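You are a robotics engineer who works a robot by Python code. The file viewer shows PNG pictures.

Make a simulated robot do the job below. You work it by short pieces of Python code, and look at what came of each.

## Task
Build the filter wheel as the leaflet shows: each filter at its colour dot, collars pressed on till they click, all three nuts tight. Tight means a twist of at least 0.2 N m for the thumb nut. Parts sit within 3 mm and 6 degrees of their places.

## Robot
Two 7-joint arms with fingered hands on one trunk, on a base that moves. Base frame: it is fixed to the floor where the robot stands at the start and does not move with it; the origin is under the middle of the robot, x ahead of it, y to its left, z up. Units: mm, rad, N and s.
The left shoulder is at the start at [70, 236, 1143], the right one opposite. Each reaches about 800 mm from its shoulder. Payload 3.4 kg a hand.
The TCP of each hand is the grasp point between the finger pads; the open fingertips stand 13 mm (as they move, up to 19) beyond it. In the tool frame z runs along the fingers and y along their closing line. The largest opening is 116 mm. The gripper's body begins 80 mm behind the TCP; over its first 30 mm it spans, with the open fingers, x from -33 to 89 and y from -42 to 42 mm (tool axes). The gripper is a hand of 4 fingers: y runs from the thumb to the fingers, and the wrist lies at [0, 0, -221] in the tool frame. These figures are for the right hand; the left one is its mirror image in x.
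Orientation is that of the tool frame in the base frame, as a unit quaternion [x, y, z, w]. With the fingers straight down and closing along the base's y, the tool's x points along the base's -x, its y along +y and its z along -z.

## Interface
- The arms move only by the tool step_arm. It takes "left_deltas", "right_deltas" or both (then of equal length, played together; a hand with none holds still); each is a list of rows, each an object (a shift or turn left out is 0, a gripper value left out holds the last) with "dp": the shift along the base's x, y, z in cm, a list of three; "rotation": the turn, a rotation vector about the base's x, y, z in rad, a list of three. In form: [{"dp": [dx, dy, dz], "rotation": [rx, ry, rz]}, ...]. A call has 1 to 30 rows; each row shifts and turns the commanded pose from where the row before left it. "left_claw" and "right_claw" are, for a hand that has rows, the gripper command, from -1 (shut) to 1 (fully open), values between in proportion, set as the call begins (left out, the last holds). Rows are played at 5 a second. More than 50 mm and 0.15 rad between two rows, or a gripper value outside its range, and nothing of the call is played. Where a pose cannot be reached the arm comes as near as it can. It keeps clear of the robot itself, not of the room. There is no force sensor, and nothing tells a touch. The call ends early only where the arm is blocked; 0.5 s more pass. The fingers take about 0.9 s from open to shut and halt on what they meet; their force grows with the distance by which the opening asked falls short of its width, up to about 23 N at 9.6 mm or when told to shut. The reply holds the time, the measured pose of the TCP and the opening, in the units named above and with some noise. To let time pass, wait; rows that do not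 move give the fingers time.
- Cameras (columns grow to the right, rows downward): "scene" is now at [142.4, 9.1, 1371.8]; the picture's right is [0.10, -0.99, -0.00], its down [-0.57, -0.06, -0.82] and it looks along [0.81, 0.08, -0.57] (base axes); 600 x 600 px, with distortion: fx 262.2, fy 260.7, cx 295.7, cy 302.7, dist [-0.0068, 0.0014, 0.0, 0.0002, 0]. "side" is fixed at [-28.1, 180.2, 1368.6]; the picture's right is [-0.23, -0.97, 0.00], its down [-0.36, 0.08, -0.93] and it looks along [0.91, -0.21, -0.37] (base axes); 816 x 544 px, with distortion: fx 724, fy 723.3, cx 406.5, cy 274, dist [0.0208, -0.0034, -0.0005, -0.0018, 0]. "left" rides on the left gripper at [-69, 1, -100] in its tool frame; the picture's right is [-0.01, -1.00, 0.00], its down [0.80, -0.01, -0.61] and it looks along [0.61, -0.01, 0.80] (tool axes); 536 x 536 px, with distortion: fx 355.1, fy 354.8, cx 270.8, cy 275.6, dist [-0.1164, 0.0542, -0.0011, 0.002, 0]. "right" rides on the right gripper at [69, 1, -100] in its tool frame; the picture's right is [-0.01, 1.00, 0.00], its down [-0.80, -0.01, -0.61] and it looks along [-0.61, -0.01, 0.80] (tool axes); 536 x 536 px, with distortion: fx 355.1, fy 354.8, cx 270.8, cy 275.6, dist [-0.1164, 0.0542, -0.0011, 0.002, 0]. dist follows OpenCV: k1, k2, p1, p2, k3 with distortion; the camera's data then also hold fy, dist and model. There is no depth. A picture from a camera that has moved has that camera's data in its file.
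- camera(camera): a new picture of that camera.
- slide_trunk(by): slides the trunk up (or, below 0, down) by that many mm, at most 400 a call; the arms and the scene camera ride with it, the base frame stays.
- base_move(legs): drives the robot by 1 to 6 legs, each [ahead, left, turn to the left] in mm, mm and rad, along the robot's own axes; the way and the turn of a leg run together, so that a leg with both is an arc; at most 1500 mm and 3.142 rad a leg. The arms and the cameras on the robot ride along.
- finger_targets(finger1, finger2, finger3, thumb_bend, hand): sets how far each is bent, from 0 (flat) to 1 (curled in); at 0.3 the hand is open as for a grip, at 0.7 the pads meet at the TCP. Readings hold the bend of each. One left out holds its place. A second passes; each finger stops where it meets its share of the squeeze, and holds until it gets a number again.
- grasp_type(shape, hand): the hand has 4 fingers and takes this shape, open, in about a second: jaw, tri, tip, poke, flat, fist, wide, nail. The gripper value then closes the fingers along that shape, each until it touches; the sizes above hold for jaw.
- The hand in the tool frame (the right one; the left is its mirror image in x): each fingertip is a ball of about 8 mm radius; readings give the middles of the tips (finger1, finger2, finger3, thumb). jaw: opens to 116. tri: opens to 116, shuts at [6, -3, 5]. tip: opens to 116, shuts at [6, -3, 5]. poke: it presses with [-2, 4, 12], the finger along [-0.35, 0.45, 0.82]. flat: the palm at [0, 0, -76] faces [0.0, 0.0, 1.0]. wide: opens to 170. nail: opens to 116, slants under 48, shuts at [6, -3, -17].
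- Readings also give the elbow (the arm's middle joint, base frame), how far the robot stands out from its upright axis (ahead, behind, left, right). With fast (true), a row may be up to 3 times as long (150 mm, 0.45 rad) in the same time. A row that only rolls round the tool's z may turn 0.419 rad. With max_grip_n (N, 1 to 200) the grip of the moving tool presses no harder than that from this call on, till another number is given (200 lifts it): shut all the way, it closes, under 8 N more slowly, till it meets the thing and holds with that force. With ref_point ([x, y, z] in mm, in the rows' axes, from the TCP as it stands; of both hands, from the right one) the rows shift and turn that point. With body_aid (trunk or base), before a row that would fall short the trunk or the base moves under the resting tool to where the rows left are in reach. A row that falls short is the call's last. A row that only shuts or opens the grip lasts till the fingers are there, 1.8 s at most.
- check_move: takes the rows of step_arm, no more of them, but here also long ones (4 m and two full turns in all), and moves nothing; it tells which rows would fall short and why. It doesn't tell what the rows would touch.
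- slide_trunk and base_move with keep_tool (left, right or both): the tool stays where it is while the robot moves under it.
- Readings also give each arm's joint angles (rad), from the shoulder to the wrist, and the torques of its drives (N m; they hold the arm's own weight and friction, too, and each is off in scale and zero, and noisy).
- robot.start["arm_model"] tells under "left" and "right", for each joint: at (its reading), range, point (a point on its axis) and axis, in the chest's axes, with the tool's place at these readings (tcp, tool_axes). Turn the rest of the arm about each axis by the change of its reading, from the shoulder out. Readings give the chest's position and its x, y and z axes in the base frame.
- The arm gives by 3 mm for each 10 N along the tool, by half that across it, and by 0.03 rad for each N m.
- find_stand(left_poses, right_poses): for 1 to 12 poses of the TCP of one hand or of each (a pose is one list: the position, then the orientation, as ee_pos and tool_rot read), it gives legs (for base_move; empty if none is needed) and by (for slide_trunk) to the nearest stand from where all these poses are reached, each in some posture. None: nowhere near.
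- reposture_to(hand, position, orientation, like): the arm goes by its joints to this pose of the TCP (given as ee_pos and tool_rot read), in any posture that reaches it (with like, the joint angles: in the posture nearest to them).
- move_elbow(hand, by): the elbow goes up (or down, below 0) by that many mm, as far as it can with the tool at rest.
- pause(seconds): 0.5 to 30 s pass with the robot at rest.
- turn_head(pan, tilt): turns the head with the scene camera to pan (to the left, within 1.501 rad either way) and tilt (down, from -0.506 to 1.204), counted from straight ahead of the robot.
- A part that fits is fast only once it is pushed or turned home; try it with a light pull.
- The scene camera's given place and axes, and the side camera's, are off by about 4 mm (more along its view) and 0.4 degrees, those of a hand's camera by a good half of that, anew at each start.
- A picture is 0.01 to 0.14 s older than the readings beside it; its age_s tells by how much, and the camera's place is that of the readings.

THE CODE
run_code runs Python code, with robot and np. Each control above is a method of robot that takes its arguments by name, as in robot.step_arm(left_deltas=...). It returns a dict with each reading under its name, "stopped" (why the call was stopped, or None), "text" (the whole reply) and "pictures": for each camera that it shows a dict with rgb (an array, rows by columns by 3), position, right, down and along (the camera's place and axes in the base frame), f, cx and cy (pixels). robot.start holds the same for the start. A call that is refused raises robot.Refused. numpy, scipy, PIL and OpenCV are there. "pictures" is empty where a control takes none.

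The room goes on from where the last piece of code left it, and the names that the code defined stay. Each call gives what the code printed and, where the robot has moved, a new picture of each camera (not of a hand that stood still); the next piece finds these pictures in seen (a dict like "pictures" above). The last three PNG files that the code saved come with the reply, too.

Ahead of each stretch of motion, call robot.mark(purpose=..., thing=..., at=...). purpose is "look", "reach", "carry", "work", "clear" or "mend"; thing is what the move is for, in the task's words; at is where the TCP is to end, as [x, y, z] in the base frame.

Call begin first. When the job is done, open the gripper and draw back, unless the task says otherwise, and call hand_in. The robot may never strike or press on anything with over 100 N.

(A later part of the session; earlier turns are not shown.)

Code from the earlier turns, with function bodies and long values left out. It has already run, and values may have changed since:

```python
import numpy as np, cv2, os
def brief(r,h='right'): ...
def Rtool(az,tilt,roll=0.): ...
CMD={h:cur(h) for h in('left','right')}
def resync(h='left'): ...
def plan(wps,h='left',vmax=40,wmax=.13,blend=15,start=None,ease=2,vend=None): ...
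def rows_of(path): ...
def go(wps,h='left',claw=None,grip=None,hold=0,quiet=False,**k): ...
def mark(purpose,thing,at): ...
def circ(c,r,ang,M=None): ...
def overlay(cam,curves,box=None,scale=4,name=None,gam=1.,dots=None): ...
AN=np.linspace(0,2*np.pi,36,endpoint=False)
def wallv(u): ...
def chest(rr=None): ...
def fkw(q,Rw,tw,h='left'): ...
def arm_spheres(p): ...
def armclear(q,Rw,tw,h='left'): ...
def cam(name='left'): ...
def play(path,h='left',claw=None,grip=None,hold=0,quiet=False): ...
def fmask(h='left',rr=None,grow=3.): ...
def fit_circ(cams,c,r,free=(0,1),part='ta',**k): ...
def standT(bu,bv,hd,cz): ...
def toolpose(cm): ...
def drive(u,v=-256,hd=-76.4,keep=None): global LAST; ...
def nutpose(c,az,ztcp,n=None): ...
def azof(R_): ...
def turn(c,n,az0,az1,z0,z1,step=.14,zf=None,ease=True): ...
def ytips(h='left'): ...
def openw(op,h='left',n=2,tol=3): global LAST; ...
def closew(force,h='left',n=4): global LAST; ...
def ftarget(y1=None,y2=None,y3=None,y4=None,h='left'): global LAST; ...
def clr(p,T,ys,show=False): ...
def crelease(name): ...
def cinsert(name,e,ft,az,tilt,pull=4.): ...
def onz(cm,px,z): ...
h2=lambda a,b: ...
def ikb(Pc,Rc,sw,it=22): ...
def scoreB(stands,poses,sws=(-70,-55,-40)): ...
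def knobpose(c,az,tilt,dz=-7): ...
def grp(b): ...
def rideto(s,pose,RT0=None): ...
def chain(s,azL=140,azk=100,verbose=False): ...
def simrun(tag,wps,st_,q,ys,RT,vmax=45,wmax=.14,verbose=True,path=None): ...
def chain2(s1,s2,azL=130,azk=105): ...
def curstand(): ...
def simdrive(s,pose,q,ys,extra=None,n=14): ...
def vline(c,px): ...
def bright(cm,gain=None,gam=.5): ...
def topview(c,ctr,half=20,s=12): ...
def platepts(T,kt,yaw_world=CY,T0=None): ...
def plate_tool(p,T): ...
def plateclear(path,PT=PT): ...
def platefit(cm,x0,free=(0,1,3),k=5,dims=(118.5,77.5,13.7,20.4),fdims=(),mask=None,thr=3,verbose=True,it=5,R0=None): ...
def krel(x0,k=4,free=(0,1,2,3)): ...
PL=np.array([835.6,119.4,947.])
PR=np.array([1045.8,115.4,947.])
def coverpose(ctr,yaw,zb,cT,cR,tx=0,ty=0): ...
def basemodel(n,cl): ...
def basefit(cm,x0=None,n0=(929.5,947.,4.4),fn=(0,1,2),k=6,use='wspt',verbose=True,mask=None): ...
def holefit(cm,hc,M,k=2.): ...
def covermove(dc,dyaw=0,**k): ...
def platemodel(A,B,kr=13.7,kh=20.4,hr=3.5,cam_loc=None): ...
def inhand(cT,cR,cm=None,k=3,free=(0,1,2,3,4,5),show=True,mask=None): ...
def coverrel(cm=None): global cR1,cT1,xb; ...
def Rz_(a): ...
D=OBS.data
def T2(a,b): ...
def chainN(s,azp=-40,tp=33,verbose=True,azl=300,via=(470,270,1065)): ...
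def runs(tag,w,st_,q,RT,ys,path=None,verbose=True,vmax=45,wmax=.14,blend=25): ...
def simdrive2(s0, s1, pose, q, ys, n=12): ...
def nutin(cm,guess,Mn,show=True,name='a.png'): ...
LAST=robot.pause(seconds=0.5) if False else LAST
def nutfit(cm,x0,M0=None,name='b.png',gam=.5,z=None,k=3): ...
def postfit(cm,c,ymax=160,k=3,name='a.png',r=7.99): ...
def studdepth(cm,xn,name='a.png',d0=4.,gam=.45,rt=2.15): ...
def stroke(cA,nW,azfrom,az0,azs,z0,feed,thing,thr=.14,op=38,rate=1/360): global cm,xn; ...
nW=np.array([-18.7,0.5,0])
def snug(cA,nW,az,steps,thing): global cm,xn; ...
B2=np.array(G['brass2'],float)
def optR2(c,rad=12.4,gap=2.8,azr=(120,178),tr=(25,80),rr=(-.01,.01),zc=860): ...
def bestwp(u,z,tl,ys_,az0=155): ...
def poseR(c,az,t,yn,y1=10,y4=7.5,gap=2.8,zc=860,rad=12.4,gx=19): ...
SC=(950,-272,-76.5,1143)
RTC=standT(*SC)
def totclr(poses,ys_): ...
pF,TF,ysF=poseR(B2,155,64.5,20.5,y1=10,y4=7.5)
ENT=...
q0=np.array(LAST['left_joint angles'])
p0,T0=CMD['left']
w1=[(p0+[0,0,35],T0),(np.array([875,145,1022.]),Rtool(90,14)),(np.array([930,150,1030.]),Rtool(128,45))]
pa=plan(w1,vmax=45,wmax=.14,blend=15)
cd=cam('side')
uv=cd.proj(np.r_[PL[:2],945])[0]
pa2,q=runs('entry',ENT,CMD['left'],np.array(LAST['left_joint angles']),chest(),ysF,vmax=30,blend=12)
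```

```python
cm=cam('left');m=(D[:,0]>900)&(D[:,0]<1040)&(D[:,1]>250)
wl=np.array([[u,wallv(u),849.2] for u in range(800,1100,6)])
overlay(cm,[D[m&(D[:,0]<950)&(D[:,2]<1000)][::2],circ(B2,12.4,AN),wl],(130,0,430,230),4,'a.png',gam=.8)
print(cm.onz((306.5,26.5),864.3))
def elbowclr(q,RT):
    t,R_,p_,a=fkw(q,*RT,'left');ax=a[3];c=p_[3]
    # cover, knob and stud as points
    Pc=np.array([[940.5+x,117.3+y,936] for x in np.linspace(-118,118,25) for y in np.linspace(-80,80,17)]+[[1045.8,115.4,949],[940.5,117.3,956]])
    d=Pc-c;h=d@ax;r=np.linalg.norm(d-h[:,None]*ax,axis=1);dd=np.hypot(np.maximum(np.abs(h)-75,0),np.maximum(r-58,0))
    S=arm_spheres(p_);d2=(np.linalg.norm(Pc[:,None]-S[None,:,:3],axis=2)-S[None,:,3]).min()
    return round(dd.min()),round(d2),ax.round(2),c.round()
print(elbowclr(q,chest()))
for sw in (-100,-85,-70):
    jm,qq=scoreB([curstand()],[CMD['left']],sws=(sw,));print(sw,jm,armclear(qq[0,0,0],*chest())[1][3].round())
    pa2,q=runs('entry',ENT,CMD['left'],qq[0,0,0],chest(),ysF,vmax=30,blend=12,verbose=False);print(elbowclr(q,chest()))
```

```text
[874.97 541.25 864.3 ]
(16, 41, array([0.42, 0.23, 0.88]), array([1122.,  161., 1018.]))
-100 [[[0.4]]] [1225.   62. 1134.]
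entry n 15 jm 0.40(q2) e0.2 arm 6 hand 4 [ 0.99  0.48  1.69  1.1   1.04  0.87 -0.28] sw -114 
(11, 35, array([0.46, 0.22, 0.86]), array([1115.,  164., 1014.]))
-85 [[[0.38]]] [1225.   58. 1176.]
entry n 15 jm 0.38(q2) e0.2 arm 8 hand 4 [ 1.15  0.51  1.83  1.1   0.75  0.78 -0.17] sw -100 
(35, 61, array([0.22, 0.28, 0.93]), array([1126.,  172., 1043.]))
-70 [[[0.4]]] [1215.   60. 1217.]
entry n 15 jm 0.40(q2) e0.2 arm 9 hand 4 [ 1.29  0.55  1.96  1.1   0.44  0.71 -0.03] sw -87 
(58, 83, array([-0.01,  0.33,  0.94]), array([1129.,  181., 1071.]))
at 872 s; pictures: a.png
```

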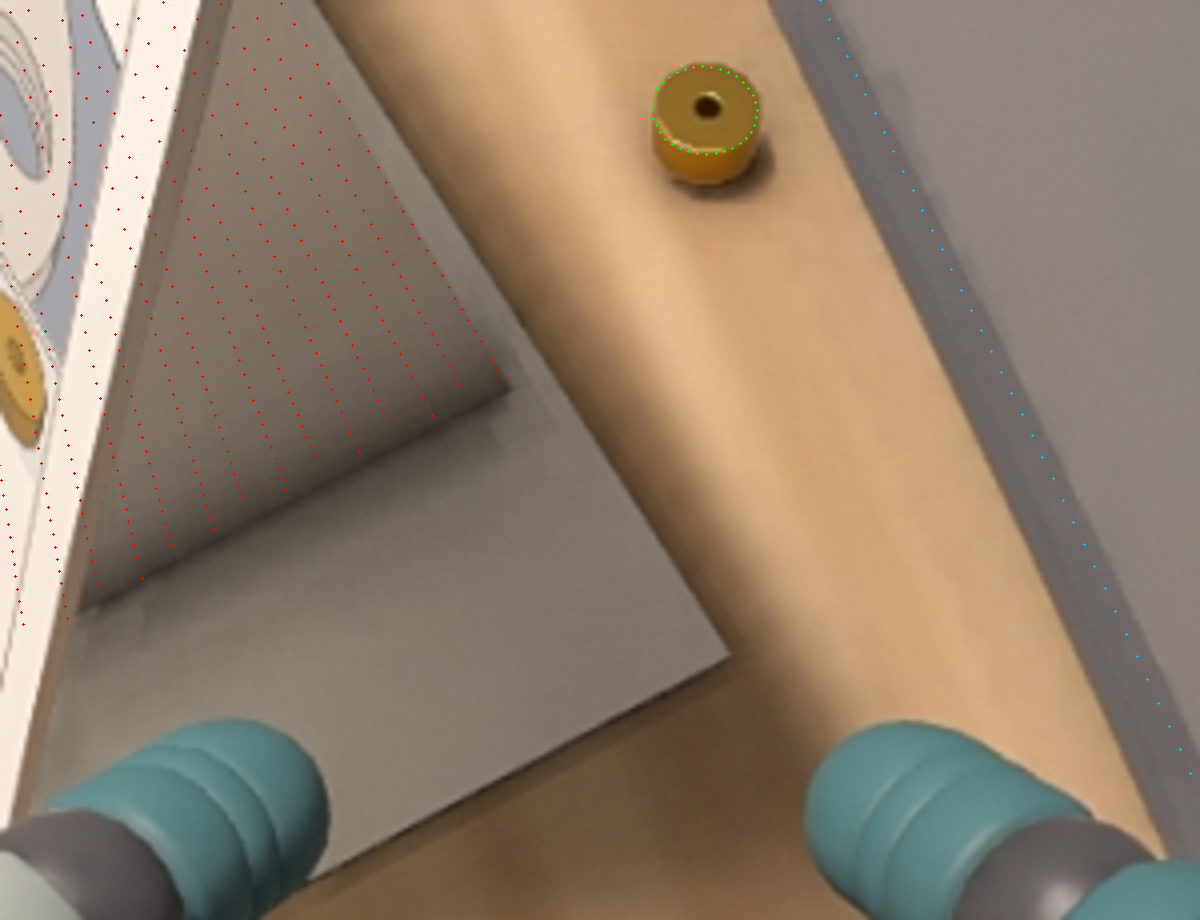

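```python
LAST=robot.move_elbow(hand='left',by=80);brief(LAST,'left');resync()
ftarget(y1=9,y2=21,y3=26,y4=7.5)
ys_=list(np.abs(ytips()))
pa2,q=runs('entry',ENT,CMD['left'],np.array(LAST['left_joint angles']),chest(),ys_,vmax=30,blend=12);print(elbowclr(q,chest()))
pa2,q=runs('entry',ENT[:5],CMD['left'],np.array(LAST['left_joint angles']),chest(),ys_,vmax=26,blend=10)
r=robot.check_move(left_deltas=rows_of(pa2));print(r['text'][:300])
```

```text
stopped None | clock 872.9 | base uv [ 954.02 -278.14] hd -76.7 | chest z 1141.3 out [491.0, 263.0, 685.0, 557.0]
left tcp [1099.39  415.86 1030.9 ] x [ 0.66 -0.26 -0.71] z [-0.66  0.26 -0.71] open 38.9 q [1.859, -0.021, 1.751, 1.41, 0.483, 1.215, -0.197] elbow [1220.   56. 1212.]
tips [ 11.3  20.6 -26.9  -7.7] 873.9
entry n 15 jm 0.38(q2) e0.2 arm 8 hand 4 [ 1.28  0.53  1.94  1.13  0.47  0.7  -0.05] sw -88 [57, 54, 51, 52, 38, 29, 34, 29, 24, 20, 9, 10, 7, 5, 4]
(58, 82, array([0.01, 0.32, 0.95]), array([1133.,  178., 1069.]))
entry n 14 jm 0.38(q2) e0.1 arm 19 hand 9 [ 1.45  0.46  1.84  1.25  0.45  0.74 -0.15] sw -84 [57, 54, 51, 53, 44, 31, 29, 36, 27, 24, 20, 9, 11, 10]
every row is in reach
left fingertips at the last pose, as now bent (base frame): [[1254.0, -68.0, 952.0], [1250.0, -87.0, 918.0], [1295.0, -70.0, 918.0], [1271.0, -61.0, 953.0]]
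at 874 s; pictures: scene, left, side
```

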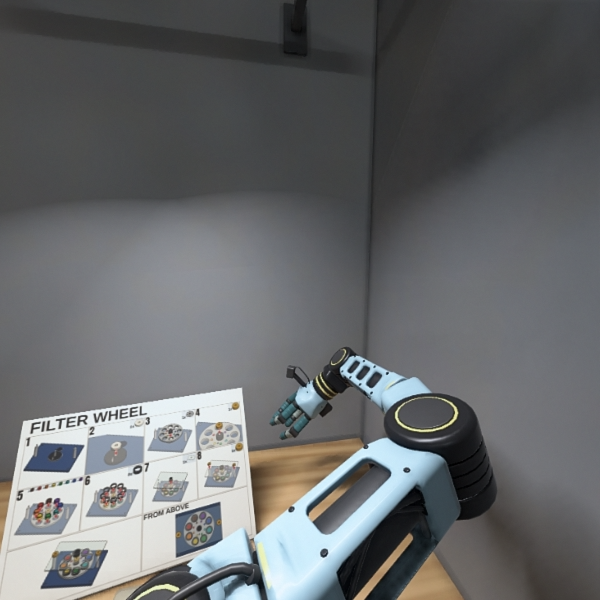

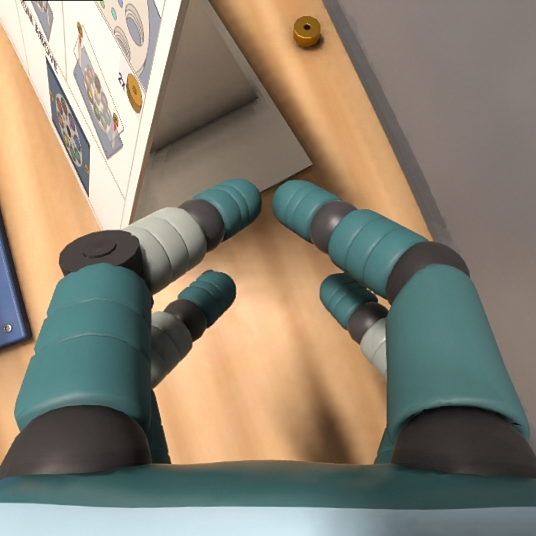

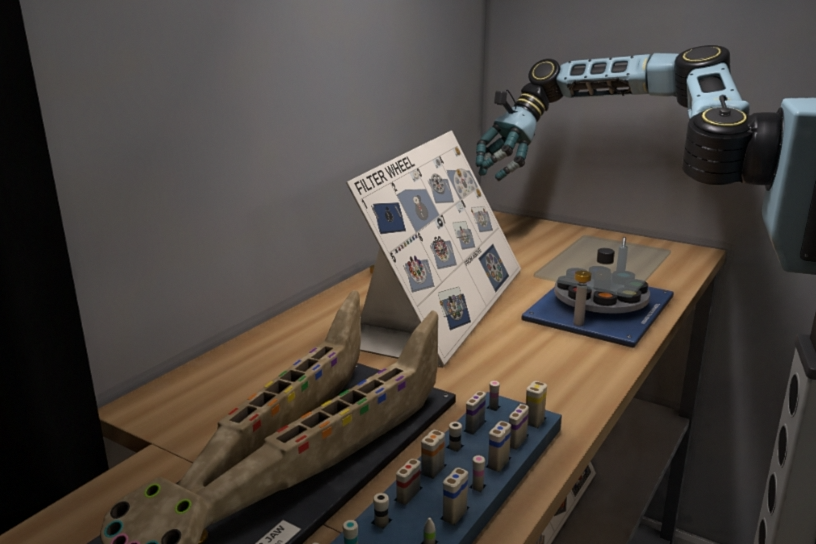

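```python
pa2,q=runs('entry',ENT[:5]+[(np.array([877,536.5,904.]),Rtool(155.5,64.5))],CMD['left'],np.array(LAST['left_joint angles']),chest(),ys_,vmax=24,blend=8)
play(pa2,hold=1)
print(armclear(np.array(LAST['left_joint angles']),*chest())[0],elbowclr(np.array(LAST['left_joint angles']),chest()))
cm=cam('left');pc,Rc_=toolpose(cm);uv=cm.proj(B2)[0];print(uv,pc,clr(pc,Rc_,ys_))
overlay(cm,[circ(B2,12.4,AN),circ(B2,3.4,AN[::2])],(uv[0]-70,uv[1]-70,uv[0]+70,uv[1]+70),6,'a.png',gam=.7)
overlay(cm,[D[m&(D[:,0]<950)&(D[:,2]<1000)],wl],None,2,'b.png',gam=.7);
```

```text
entry n 16 jm 0.38(q2) e0.1 arm 14 hand 6 [ 1.36  0.5   1.9   1.19  0.46  0.71 -0.09] sw -86 [57, 54, 51, 54, 46, 33, 29, 35, 30, 24, 22, 11, 10, 9, 7, 6]
t=877.6 tcp [877.1 536.9 903.7] err [ 0.1  0.4 -0.3] [-1. -4.  3.] open 2.7 q [ 1.35  0.5   1.9   1.18  0.47  0.72 -0.09] elb [1142.  176. 1081.] cz 1142.0
14 (76, 99, array([-0.02,  0.29,  0.96]), array([1142.,  175., 1085.]))
[272.42 295.78] [878.7  537.34 904.38] (np.float64(9.4803276889429), np.float64(5.391034153803389))
at 878 s; pictures: scene, left, side, a.png, b.png
```

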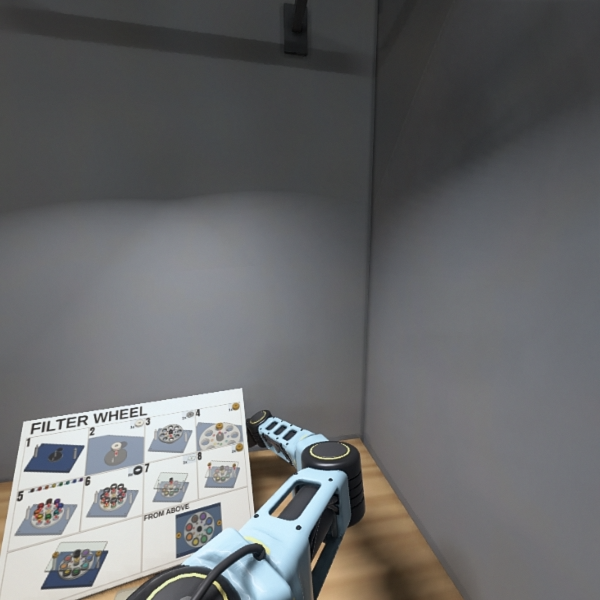

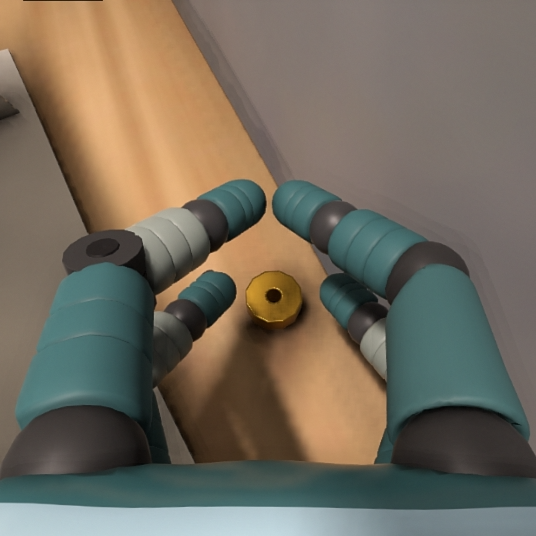

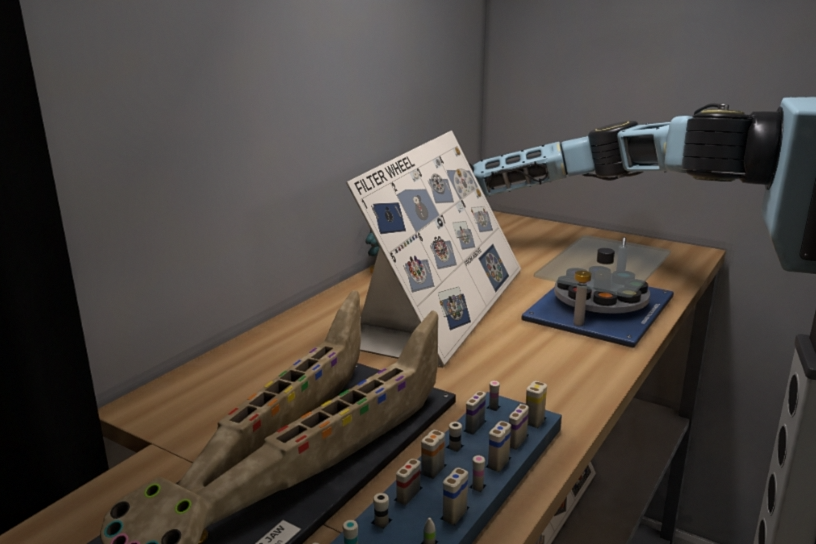

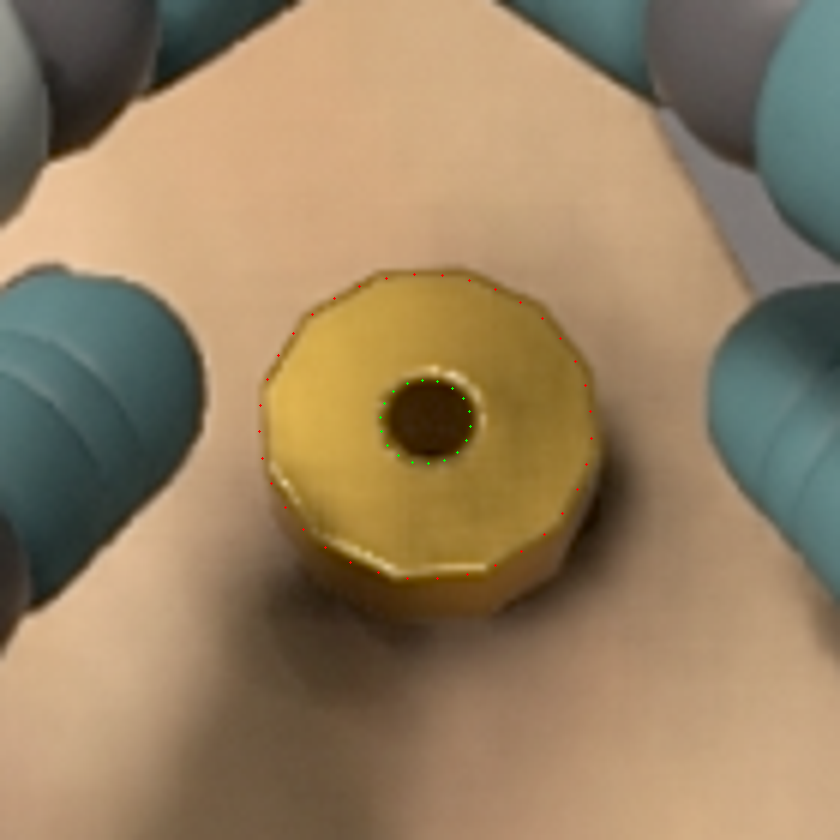

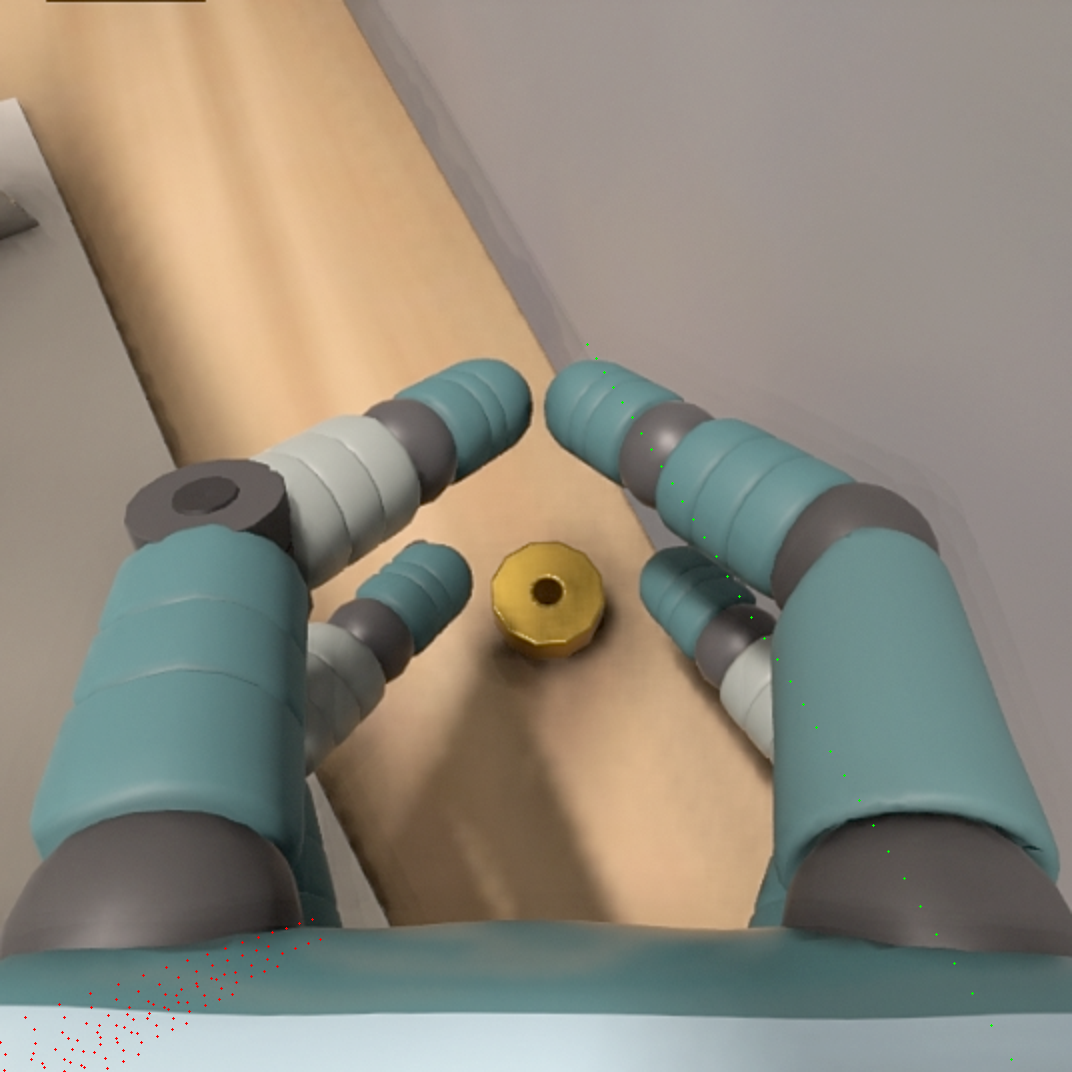

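```python
x1=fit_circ([cm],B2,12.45,free=(0,1,3),mask=fmask(),k=3,n=48);x2=fit_circ([cm],x1[:3],3.4,free=(0,1,3),k=2.5)
tp=np.array(LAST['left_fingertips']);print(tp)
Tn=Rtool(155.5,64.5);fw=np.array([np.cos(np.radians(155.5)),np.sin(np.radians(155.5)),0])
gtool=np.array([18.9,(tp[1,1]+tp[2,1])/2+0.3,4.4])
N2=np.r_[(x1[:2]+x2[:2])/2,860.]-0.5*fw
dp=N2-(pc+Rc_@gtool);print(dp,clr(pc+dp,Rc_,ys_))
go([(CMD['left'][0]+dp*[.8,.8,.5],CMD['left'][1]),(CMD['left'][0]+dp,CMD['left'][1])],vmax=9,hold=1,blend=3)
cm=cam('left');pc,Rc_=toolpose(cm)
x1=fit_circ([cm],x1[:3],12.45,free=(0,1,3),mask=fmask(),k=4,n=48);x2=fit_circ([cm],x1[:3],3.4,free=(0,1,3),k=2.5)
tp=np.array(LAST['left_fingertips']);mid=pc+Rc_@((tp[1]+tp[2])/2);e=np.r_[x2[:2],860]-mid
print('nut rel tips: fwd %.2f side %.2f z %.2f'%(e@fw,e@Rc_[:,1],e[2]),tp[1:3])
overlay(cm,[circ(x1[:3],12.45,AN),circ(x2[:3],3.4,AN[::2])],(190,220,360,360),5,'a.png',gam=.7);
```

```text
fit [875.17 540.8  864.5   12.55   0.  ] med 0.33 n 95
 fit [875.4  540.57 864.5    3.49   0.  ] med 0.09 n 32
[[-18.7  10.7   5.2]
 [ 19.5  20.6   4.5]
 [ 18.5 -26.9   5. ]
 [-18.7  -7.7   5. ]]
[ -7.97   2.28 -25.44] (np.float64(5.3939389496365), np.float64(3.2088507528092123))
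t=879.1 tcp [869.2 538.8 878.6] err [0.1 0.1 0. ] [-3. -3.  5.] open 2.7 q [ 1.28  0.53  1.94  1.12  0.48  0.72 -0.05] elb [1132.  179. 1070.] cz 1142.0
 fit [874.46 540.27 864.5   12.33   0.  ] med 0.33 n 96
 fit [874.77 540.46 864.5    3.53   0.  ] med 0.16 n 32
nut rel tips: fwd -0.11 side -0.53 z 0.78 [[ 19.5  20.6   4.5]
 [ 18.5 -26.9   5. ]]
at 879 s; pictures: scene, left, side, a.png
```

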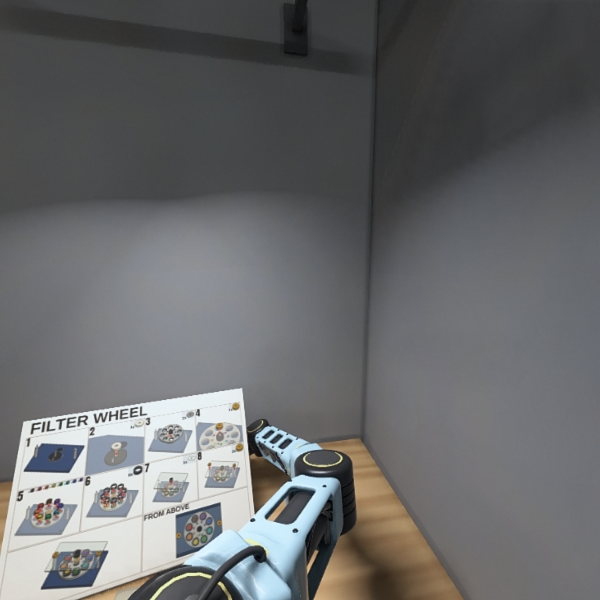

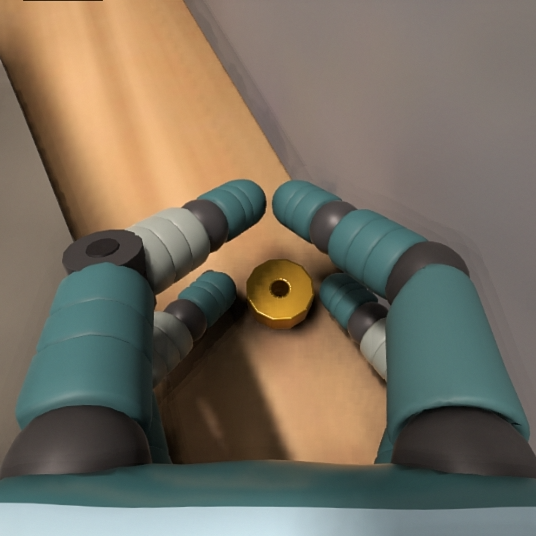

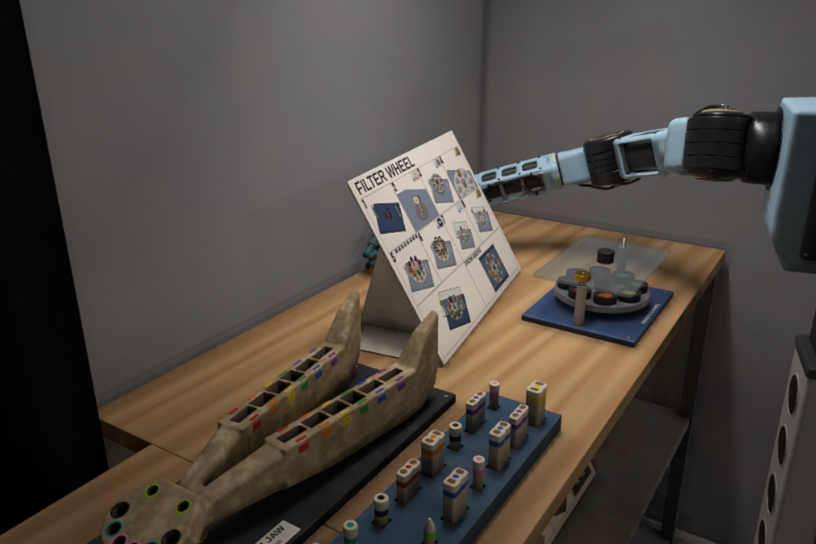

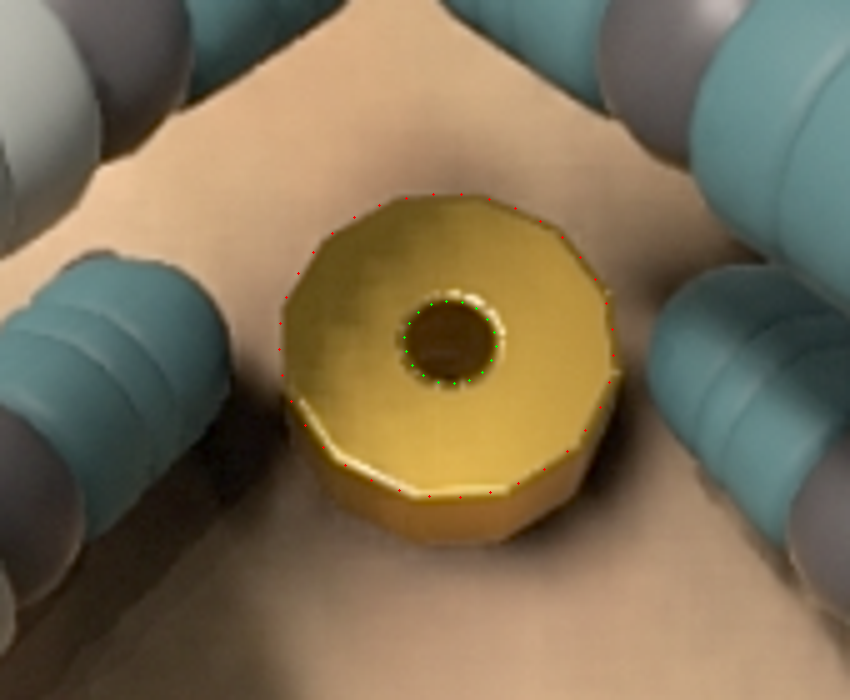

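```python
p0,T0=CMD['left']
play([CMD['left'],(p0-0.9*fw,T0)],quiet=True)
closew(7.5,n=6)
cm=cam('left');pc,Rc_=toolpose(cm);MN=Rc_.T@Rz_(155.5)
g0=Rc_.T@(np.r_[x2[:2],864.5]-pc);print(g0,LAST['left_fingertips'])
xn,bt=nutfit(cm,[*g0,np.radians(18),0],M0=MN,gam=.7,k=5)
```

```text
closed [  6.4  13.5 -21.7  -4.8] 881.2
[13.98 -3.6   2.75] [[-18.5, 6.4, 6.3], [19.6, 13.5, 3.8], [19.1, -21.7, 5.0], [-19.6, -4.8, 4.8]]
 nut top [13.94 -3.44  2.75] phase 19.0 tilt -0.6 bottom [27.4  -3.47  9.37] med 0.32 [24, 13, 18]
at 881 s; pictures: scene, side, b.png
```

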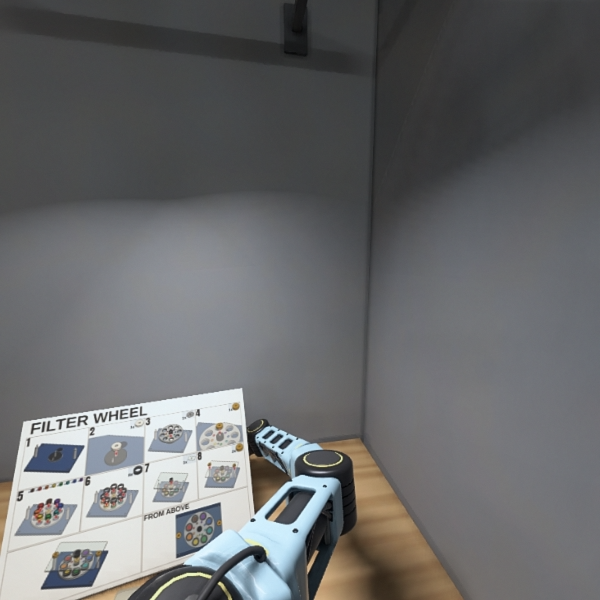

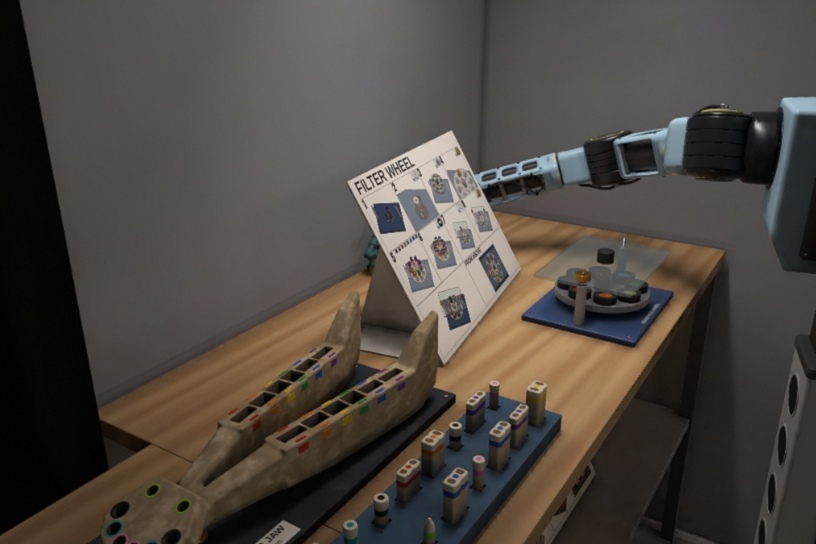

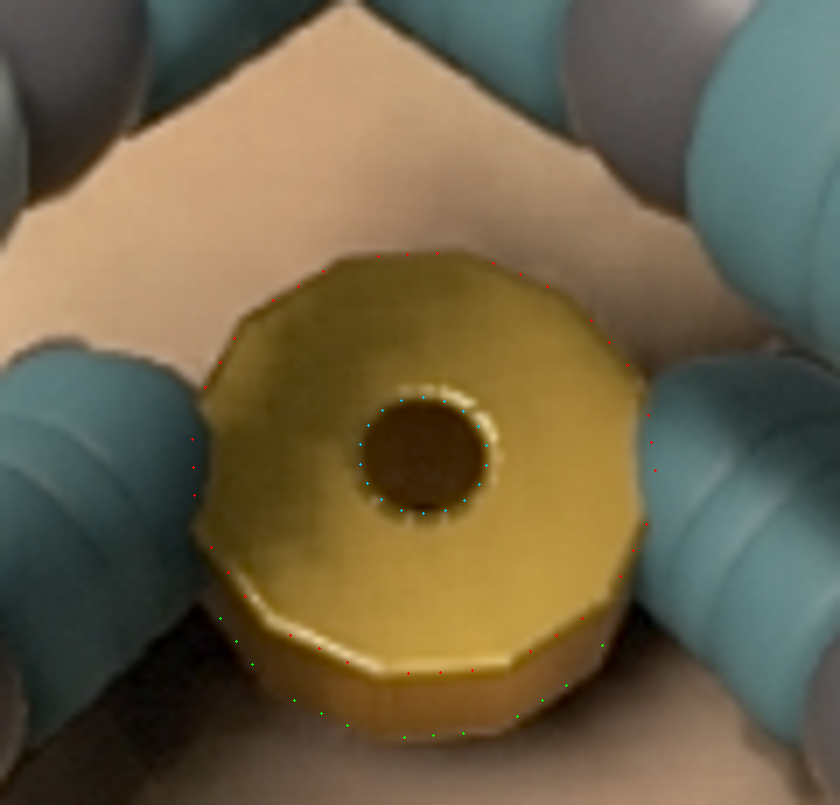

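```python
gB=bt.copy();gTop=xn[:3].copy()
def tiltpose(c,az,zb,tl=64.5,gb=None):
    gb=gB if gb is None else gb;T=Rtool(az,tl);return np.r_[c[:2],zb]-T@gb,T
azs=(130,150,170,190)
poses=[tiltpose(PR,a,950) for a in azs]+[nutpose(PR,a,952,nW) for a in (350,260,180,100,30)]
stands=[(u,v,hd,1143) for u in (680,730,780,830,880) for v in (-380,-430,-480,-540) for hd in (-107,-100,-92,-84,-77)]
jm,q=scoreB(stands,poses,sws=(-85,-70,-55,-40))
J=jm.max(2);sc=np.minimum(J[:,:4].max(1),J[:,4:].min(1))
for i in np.argsort(-sc)[:16]: print(stands[i][:3],J[i].round(2))
```

```text
(680, -380, -107) [0.26 0.44 0.37 0.07 0.33 0.63 0.62 0.51 0.35]
(680, -430, -107) [ 0.39  0.52  0.34 -0.07  0.32  0.8   0.75  0.68  0.34]
(780, -480, -84) [ 0.13  0.24  0.36 -0.07  0.34  0.55  0.51  0.47  0.32]
(730, -430, -92) [ 0.14  0.26  0.33 -0.02  0.31  0.56  0.5   0.44  0.37]
(830, -540, -77) [ 0.15  0.28  0.35 -1.    0.35  0.61  0.54  0.5   0.29]
(730, -540, -100) [ 0.51  0.66  0.25 -1.    0.29  0.71  0.72  0.76  0.33]
(730, -480, -100) [ 0.37  0.48  0.4  -0.08  0.37  0.78  0.76  0.7   0.28]
(730, -480, -92) [ 0.22  0.42  0.28 -1.    0.28  0.66  0.6   0.6   0.37]
(680, -480, -107) [ 0.51  0.66  0.26 -1.    0.28  0.75  0.76  0.79  0.36]
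(780, -540, -84) [ 0.23  0.42  0.24 -1.    0.28  0.7   0.66  0.59  0.35]
(730, -380, -100) [0.17 0.25 0.45 0.18 0.41 0.52 0.48 0.39 0.28]
(730, -540, -107) [ 0.64  0.81  0.34 -1.    0.34  0.7   0.72  0.75  0.27]
(880, -430, -107) [0.07 0.33 0.61 0.65 0.44 0.52 0.45 0.36 0.27]
(730, -430, -100) [0.25 0.4  0.44 0.1  0.41 0.66 0.63 0.57 0.27]
(780, -540, -92) [ 0.38  0.49  0.39 -1.    0.37  0.74  0.75  0.75  0.26]
(830, -480, -77) [0.06 0.13 0.32 0.06 0.31 0.48 0.42 0.37 0.26]
at 881 s; pictures: none, as the robot has not moved
```

```python
p0,T0=CMD['left'];q0=np.array(LAST['left_joint angles']);ysn=list(np.abs(ytips()))
EXIT=[(p0+[2,-2,10],T0),(np.array([878,534,912.]),Rtool(156,64.5)),(np.array([892,531,938.]),Rtool(156,64.5)),(np.array([917,528,950.]),Rtool(156,64.5)),(np.array([952,512,957.]),Rtool(162,64.5)),(np.array([1010,497,970.]),Rtool(163,64.5)),(np.array([1072,475,1005.]),Rtool(163,64.5)),(np.array([1085,425,1018.]),Rtool(163,64.5))]
for SD in [(790,-530,-88,1143),(780,-520,-90,1143),(770,-510,-92,1143)]:
    print(SD)
    pa,q=runs('exit',EXIT,CMD['left'],q0,chest(),ysn,vmax=26,blend=8)
    pe=simdrive2(curstand(),SD,pa[-1],q,ysn);RT=standT(*SD)
    pl=tiltpose(PR,152,941)
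    pa2,q=runs('post',[tiltpose(PR,152,975),pl],pe,q,RT,ysn,verbose=False);print('  ',elbowclr(q,RT))
    up=nutpose(PR,350,954,nW)
    pa3,q=runs('upright',[(pl[0]+[5,0,25],pl[1]),(nutpose(PR,200,985,nW)[0],Rtool(200,25)),nutpose(PR,270,980,nW),nutpose(PR,350,975,nW),up],pl,q,RT,ysn,verbose=False)
    for a0,a1 in ((350,25),(25,355),(355,25)):
        pa3,q=runs('turn',None,None,q,RT,ysn,path=turn(PR,nW,a0,a1,953,953),verbose=False)
```

```text
(790, -530, -88, 1143)
exit n 16 jm 0.42(q2) e0.1 arm 8 hand 4 [1.59 0.01 1.69 1.25 0.38 1.32 0.  ] sw -84 [4, 5, 10, 13, 14, 16, 25, 25, 33, 38, 34, 41, 54, 54, 49, 50]
  leg [-196.49 -228.22   -0.2 ] end [1056.  134. 1018.] 152 [(50, 61), (48, 63), (54, 65), (64, 67), (76, 70), (88, 74), (103, 78), (90, 83), (73, 88), (62, 93), (50, 100), (41, 106)]
post n 4 jm 0.34(q2) e0.1 arm 106 hand 6 [ 1.51 -0.06  1.75  1.36  0.42  1.25  0.06] sw -84 
   (289, 161, array([0.06, 0.18, 0.98]), array([1125., -269., 1123.]))
upright n 31 jm 0.33(q6) e0.1 arm 114 hand -5 [1.8  0.27 1.61 1.61 1.35 1.46 2.65] sw -76 
turn n 43 jm 0.36(q7) e0.0 arm 180 hand -6 [ 2.56  0.42  2.02  1.66  0.45  0.92 -2.59] sw -20 
turn n 44 jm 0.27(q7) e0.0 arm 180 hand -6 [1.79 0.26 1.6  1.61 1.36 1.47 2.73] sw -77 
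turn n 44 jm 0.27(q7) e0.0 arm 180 hand -6 [ 2.55  0.41  2.01  1.66  0.46  0.93 -2.6 ] sw -21 
(780, -520, -90, 1143)
exit n 16 jm 0.42(q2) e0.1 arm 8 hand 4 [1.59 0.01 1.69 1.25 0.38 1.32 0.  ] sw -84 [4, 5, 10, 13, 14, 16, 25, 25, 33, 38, 34, 41, 54, 54, 49, 50]
  leg [-201.39 -220.64   -0.23] end [1069.  134. 1018.] 150 [(50, 61), (49, 61), (57, 62), (67, 63), (81, 65), (93, 68), (109, 71), (94, 75), (78, 80), (67, 85), (54, 91), (44, 97)]
post n 4 jm 0.35(q2) e0.1 arm 97 hand 6 [ 1.52 -0.05  1.75  1.39  0.43  1.25  0.07] sw -84 
   (288, 161, array([0.06, 0.18, 0.98]), array([1124., -269., 1124.]))
upright n 31 jm 0.34(q6) e0.1 arm 114 hand -5 [1.8  0.27 1.6  1.64 1.36 1.47 2.64] sw -77 
turn n 43 jm 0.36(q7) e0.0 arm 180 hand -6 [ 2.57  0.41  1.98  1.69  0.47  0.92 -2.6 ] sw -21 
turn n 44 jm 0.28(q7) e0.0 arm 180 hand -6 [1.79 0.27 1.59 1.65 1.36 1.47 2.72] sw -78 
turn n 44 jm 0.28(q7) e0.0 arm 180 hand -6 [ 2.56  0.4   1.98  1.69  0.49  0.92 -2.61] sw -22 
(770, -510, -92, 1143)
exit n 16 jm 0.42(q2) e0.1 arm 8 hand 4 [1.59 0.01 1.69 1.25 0.38 1.32 0.  ] sw -84 [4, 5, 10, 13, 14, 16, 25, 25, 33, 38, 34, 41, 54, 54, 49, 50]
  leg [-206.65 -213.31   -0.27] end [1082.  134. 1018.] 148 [(50, 61), (51, 60), (59, 59), (71, 60), (86, 61), (99, 62), (114, 65), (98, 68), (83, 72), (72, 77), (59, 82), (50, 88)]
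post n 5 jm 0.36(q2) e0.1 arm 88 hand 6 [ 1.52 -0.04  1.76  1.41  0.43  1.26  0.07] sw -84 
   (287, 161, array([0.06, 0.18, 0.98]), array([1122., -268., 1124.]))
upright n 31 jm 0.34(q6) e0.1 arm 114 hand -5 [1.79 0.28 1.59 1.67 1.36 1.47 2.63] sw -77 
turn n 43 jm 0.37(q7) e0.0 arm 180 hand -6 [ 2.57  0.4   1.95  1.72  0.5   0.91 -2.61] sw -22 
turn n 44 jm 0.28(q7) e0.0 arm 180 hand -6 [1.78 0.27 1.58 1.68 1.37 1.48 2.72] sw -78 
turn n 44 jm 0.28(q7) e0.0 arm 180 hand -6 [ 2.56  0.39  1.95  1.72  0.52  0.92 -2.62] sw -23
at 881 s; pictures: none, as the robot has not moved
```

```python
SD=(790,-530,-88,1143)
mark('carry','nut for the right post',tiltpose(PR,152,941)[0])
pa=[CMD['left'],(p0+[1,-1,5],T0)]+plan(EXIT,start=(p0+[1,-1,5],T0),vmax=26,blend=8)[1:]
print([round(np.linalg.norm(b[0]-a[0])) for a,b in zip(pa[:-1],pa[1:])])
play(pa)
cm=cam('left');xn,bt=nutfit(cm,xn,M0=MN,gam=.7,k=5);print(ytips())
pe=simdrive2(curstand(),SD,CMD['left'],np.array(LAST['left_joint angles']),ysn)
```

```text
[5, 9, 20, 23, 22, 23, 23, 23, 23, 23, 23, 23, 22, 23, 20, 9]
t=884.9 tcp [1084.2  425.4 1017.2] err [-0.8  0.4 -0.8] [-2. -0. -3.] open 0.9 q [1.6  0.01 1.7  1.26 0.37 1.31 0.  ] elb [1227.   66. 1146.] cz 1141.6
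 nut top [13.95 -3.49  2.75] phase 20.8 tilt 0.8 bottom [27.56 -3.52  9.04] med 0.43 [24, 13, 16]
[  6.4  13.5 -21.7  -4.8]
  leg [-196.49 -228.22   -0.2 ] end [1056.  134. 1018.] 152 [(50, 64), (48, 65), (54, 67), (64, 70), (76, 73), (88, 76), (103, 80), (90, 85), (73, 90), (62, 96), (50, 102), (41, 109)]
at 885 s; pictures: scene, left, side, b.png
```

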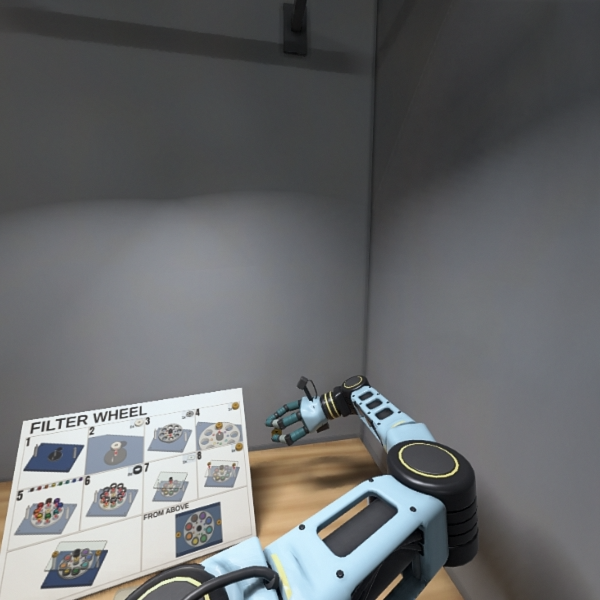

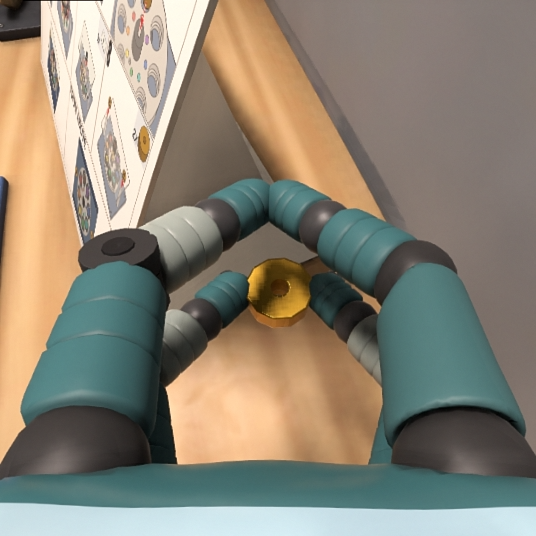

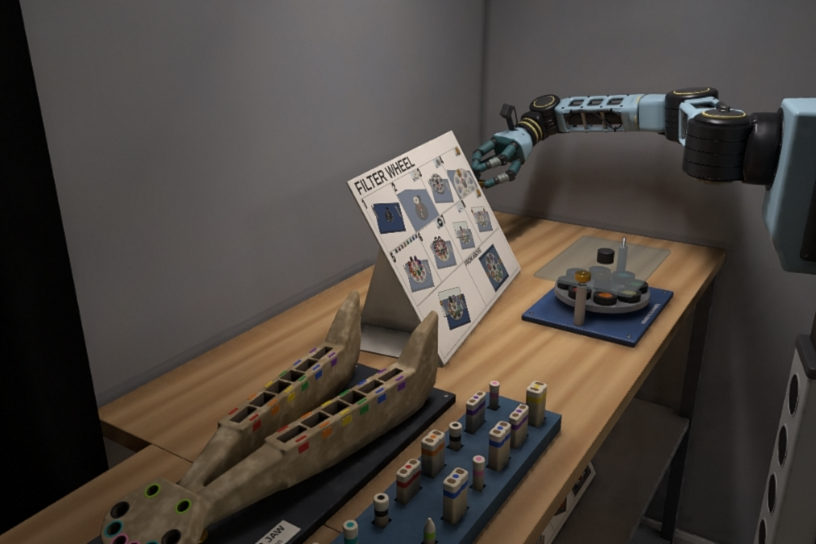

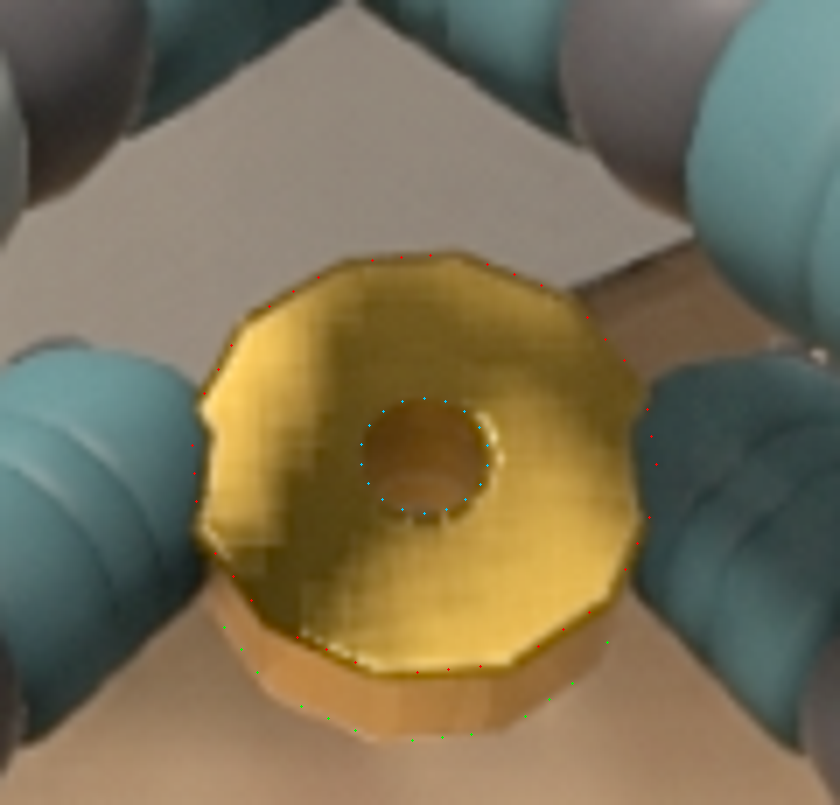

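```python
drive(*SD[:3])
cm=cam('left');pc,Rc_=toolpose(cm);xn,bt=nutfit(cm,xn,M0=MN,gam=.7,k=3)
print(curstand(),pc,azof(Rc_),'nut bottom',(pc+Rc_@bt).round(1))
tipR=np.r_[PR[:2],948.8];uv=cm.proj(tipR)[0];print(uv)
overlay(cm,[circ(tipR,2.2,AN[::2]),circ(np.r_[PR[:2],931],8,AN),circ(np.r_[PR[:2],936],3.5,AN[::2])],(170,250,350,460),5,'a.png',gam=1);
```

```text
stopped None | clock 887.6 | base uv [ 787.44 -527.75] hd -87.8 | chest z 1141.9 out [521.0, 263.0, 683.0, 556.0]
left tcp [1052.72  135.13 1017.3 ] x [ 0.38 -0.2  -0.9 ] z [-0.8   0.42 -0.43] open 0.9 q [1.599, 0.017, 1.698, 1.257, 0.365, 1.318, 0.003] elbow [1121. -243. 1148.]
 nut top [13.87 -3.4   2.75] phase 21.0 tilt 0.8 bottom [27.49 -3.43  9.05] med 0.32 [24, 12, 13]
(np.float64(787.4371768986491), np.float64(-527.7544717365126), np.float64(-87.75724307578557), 1141.9) [1051.56  134.98 1016.36] 151.76493657617416 nut bottom [1056.3  136.3  987.6]
[230.11 332.67]
at 888 s; pictures: scene, right, left, side, b.png, a.png
```

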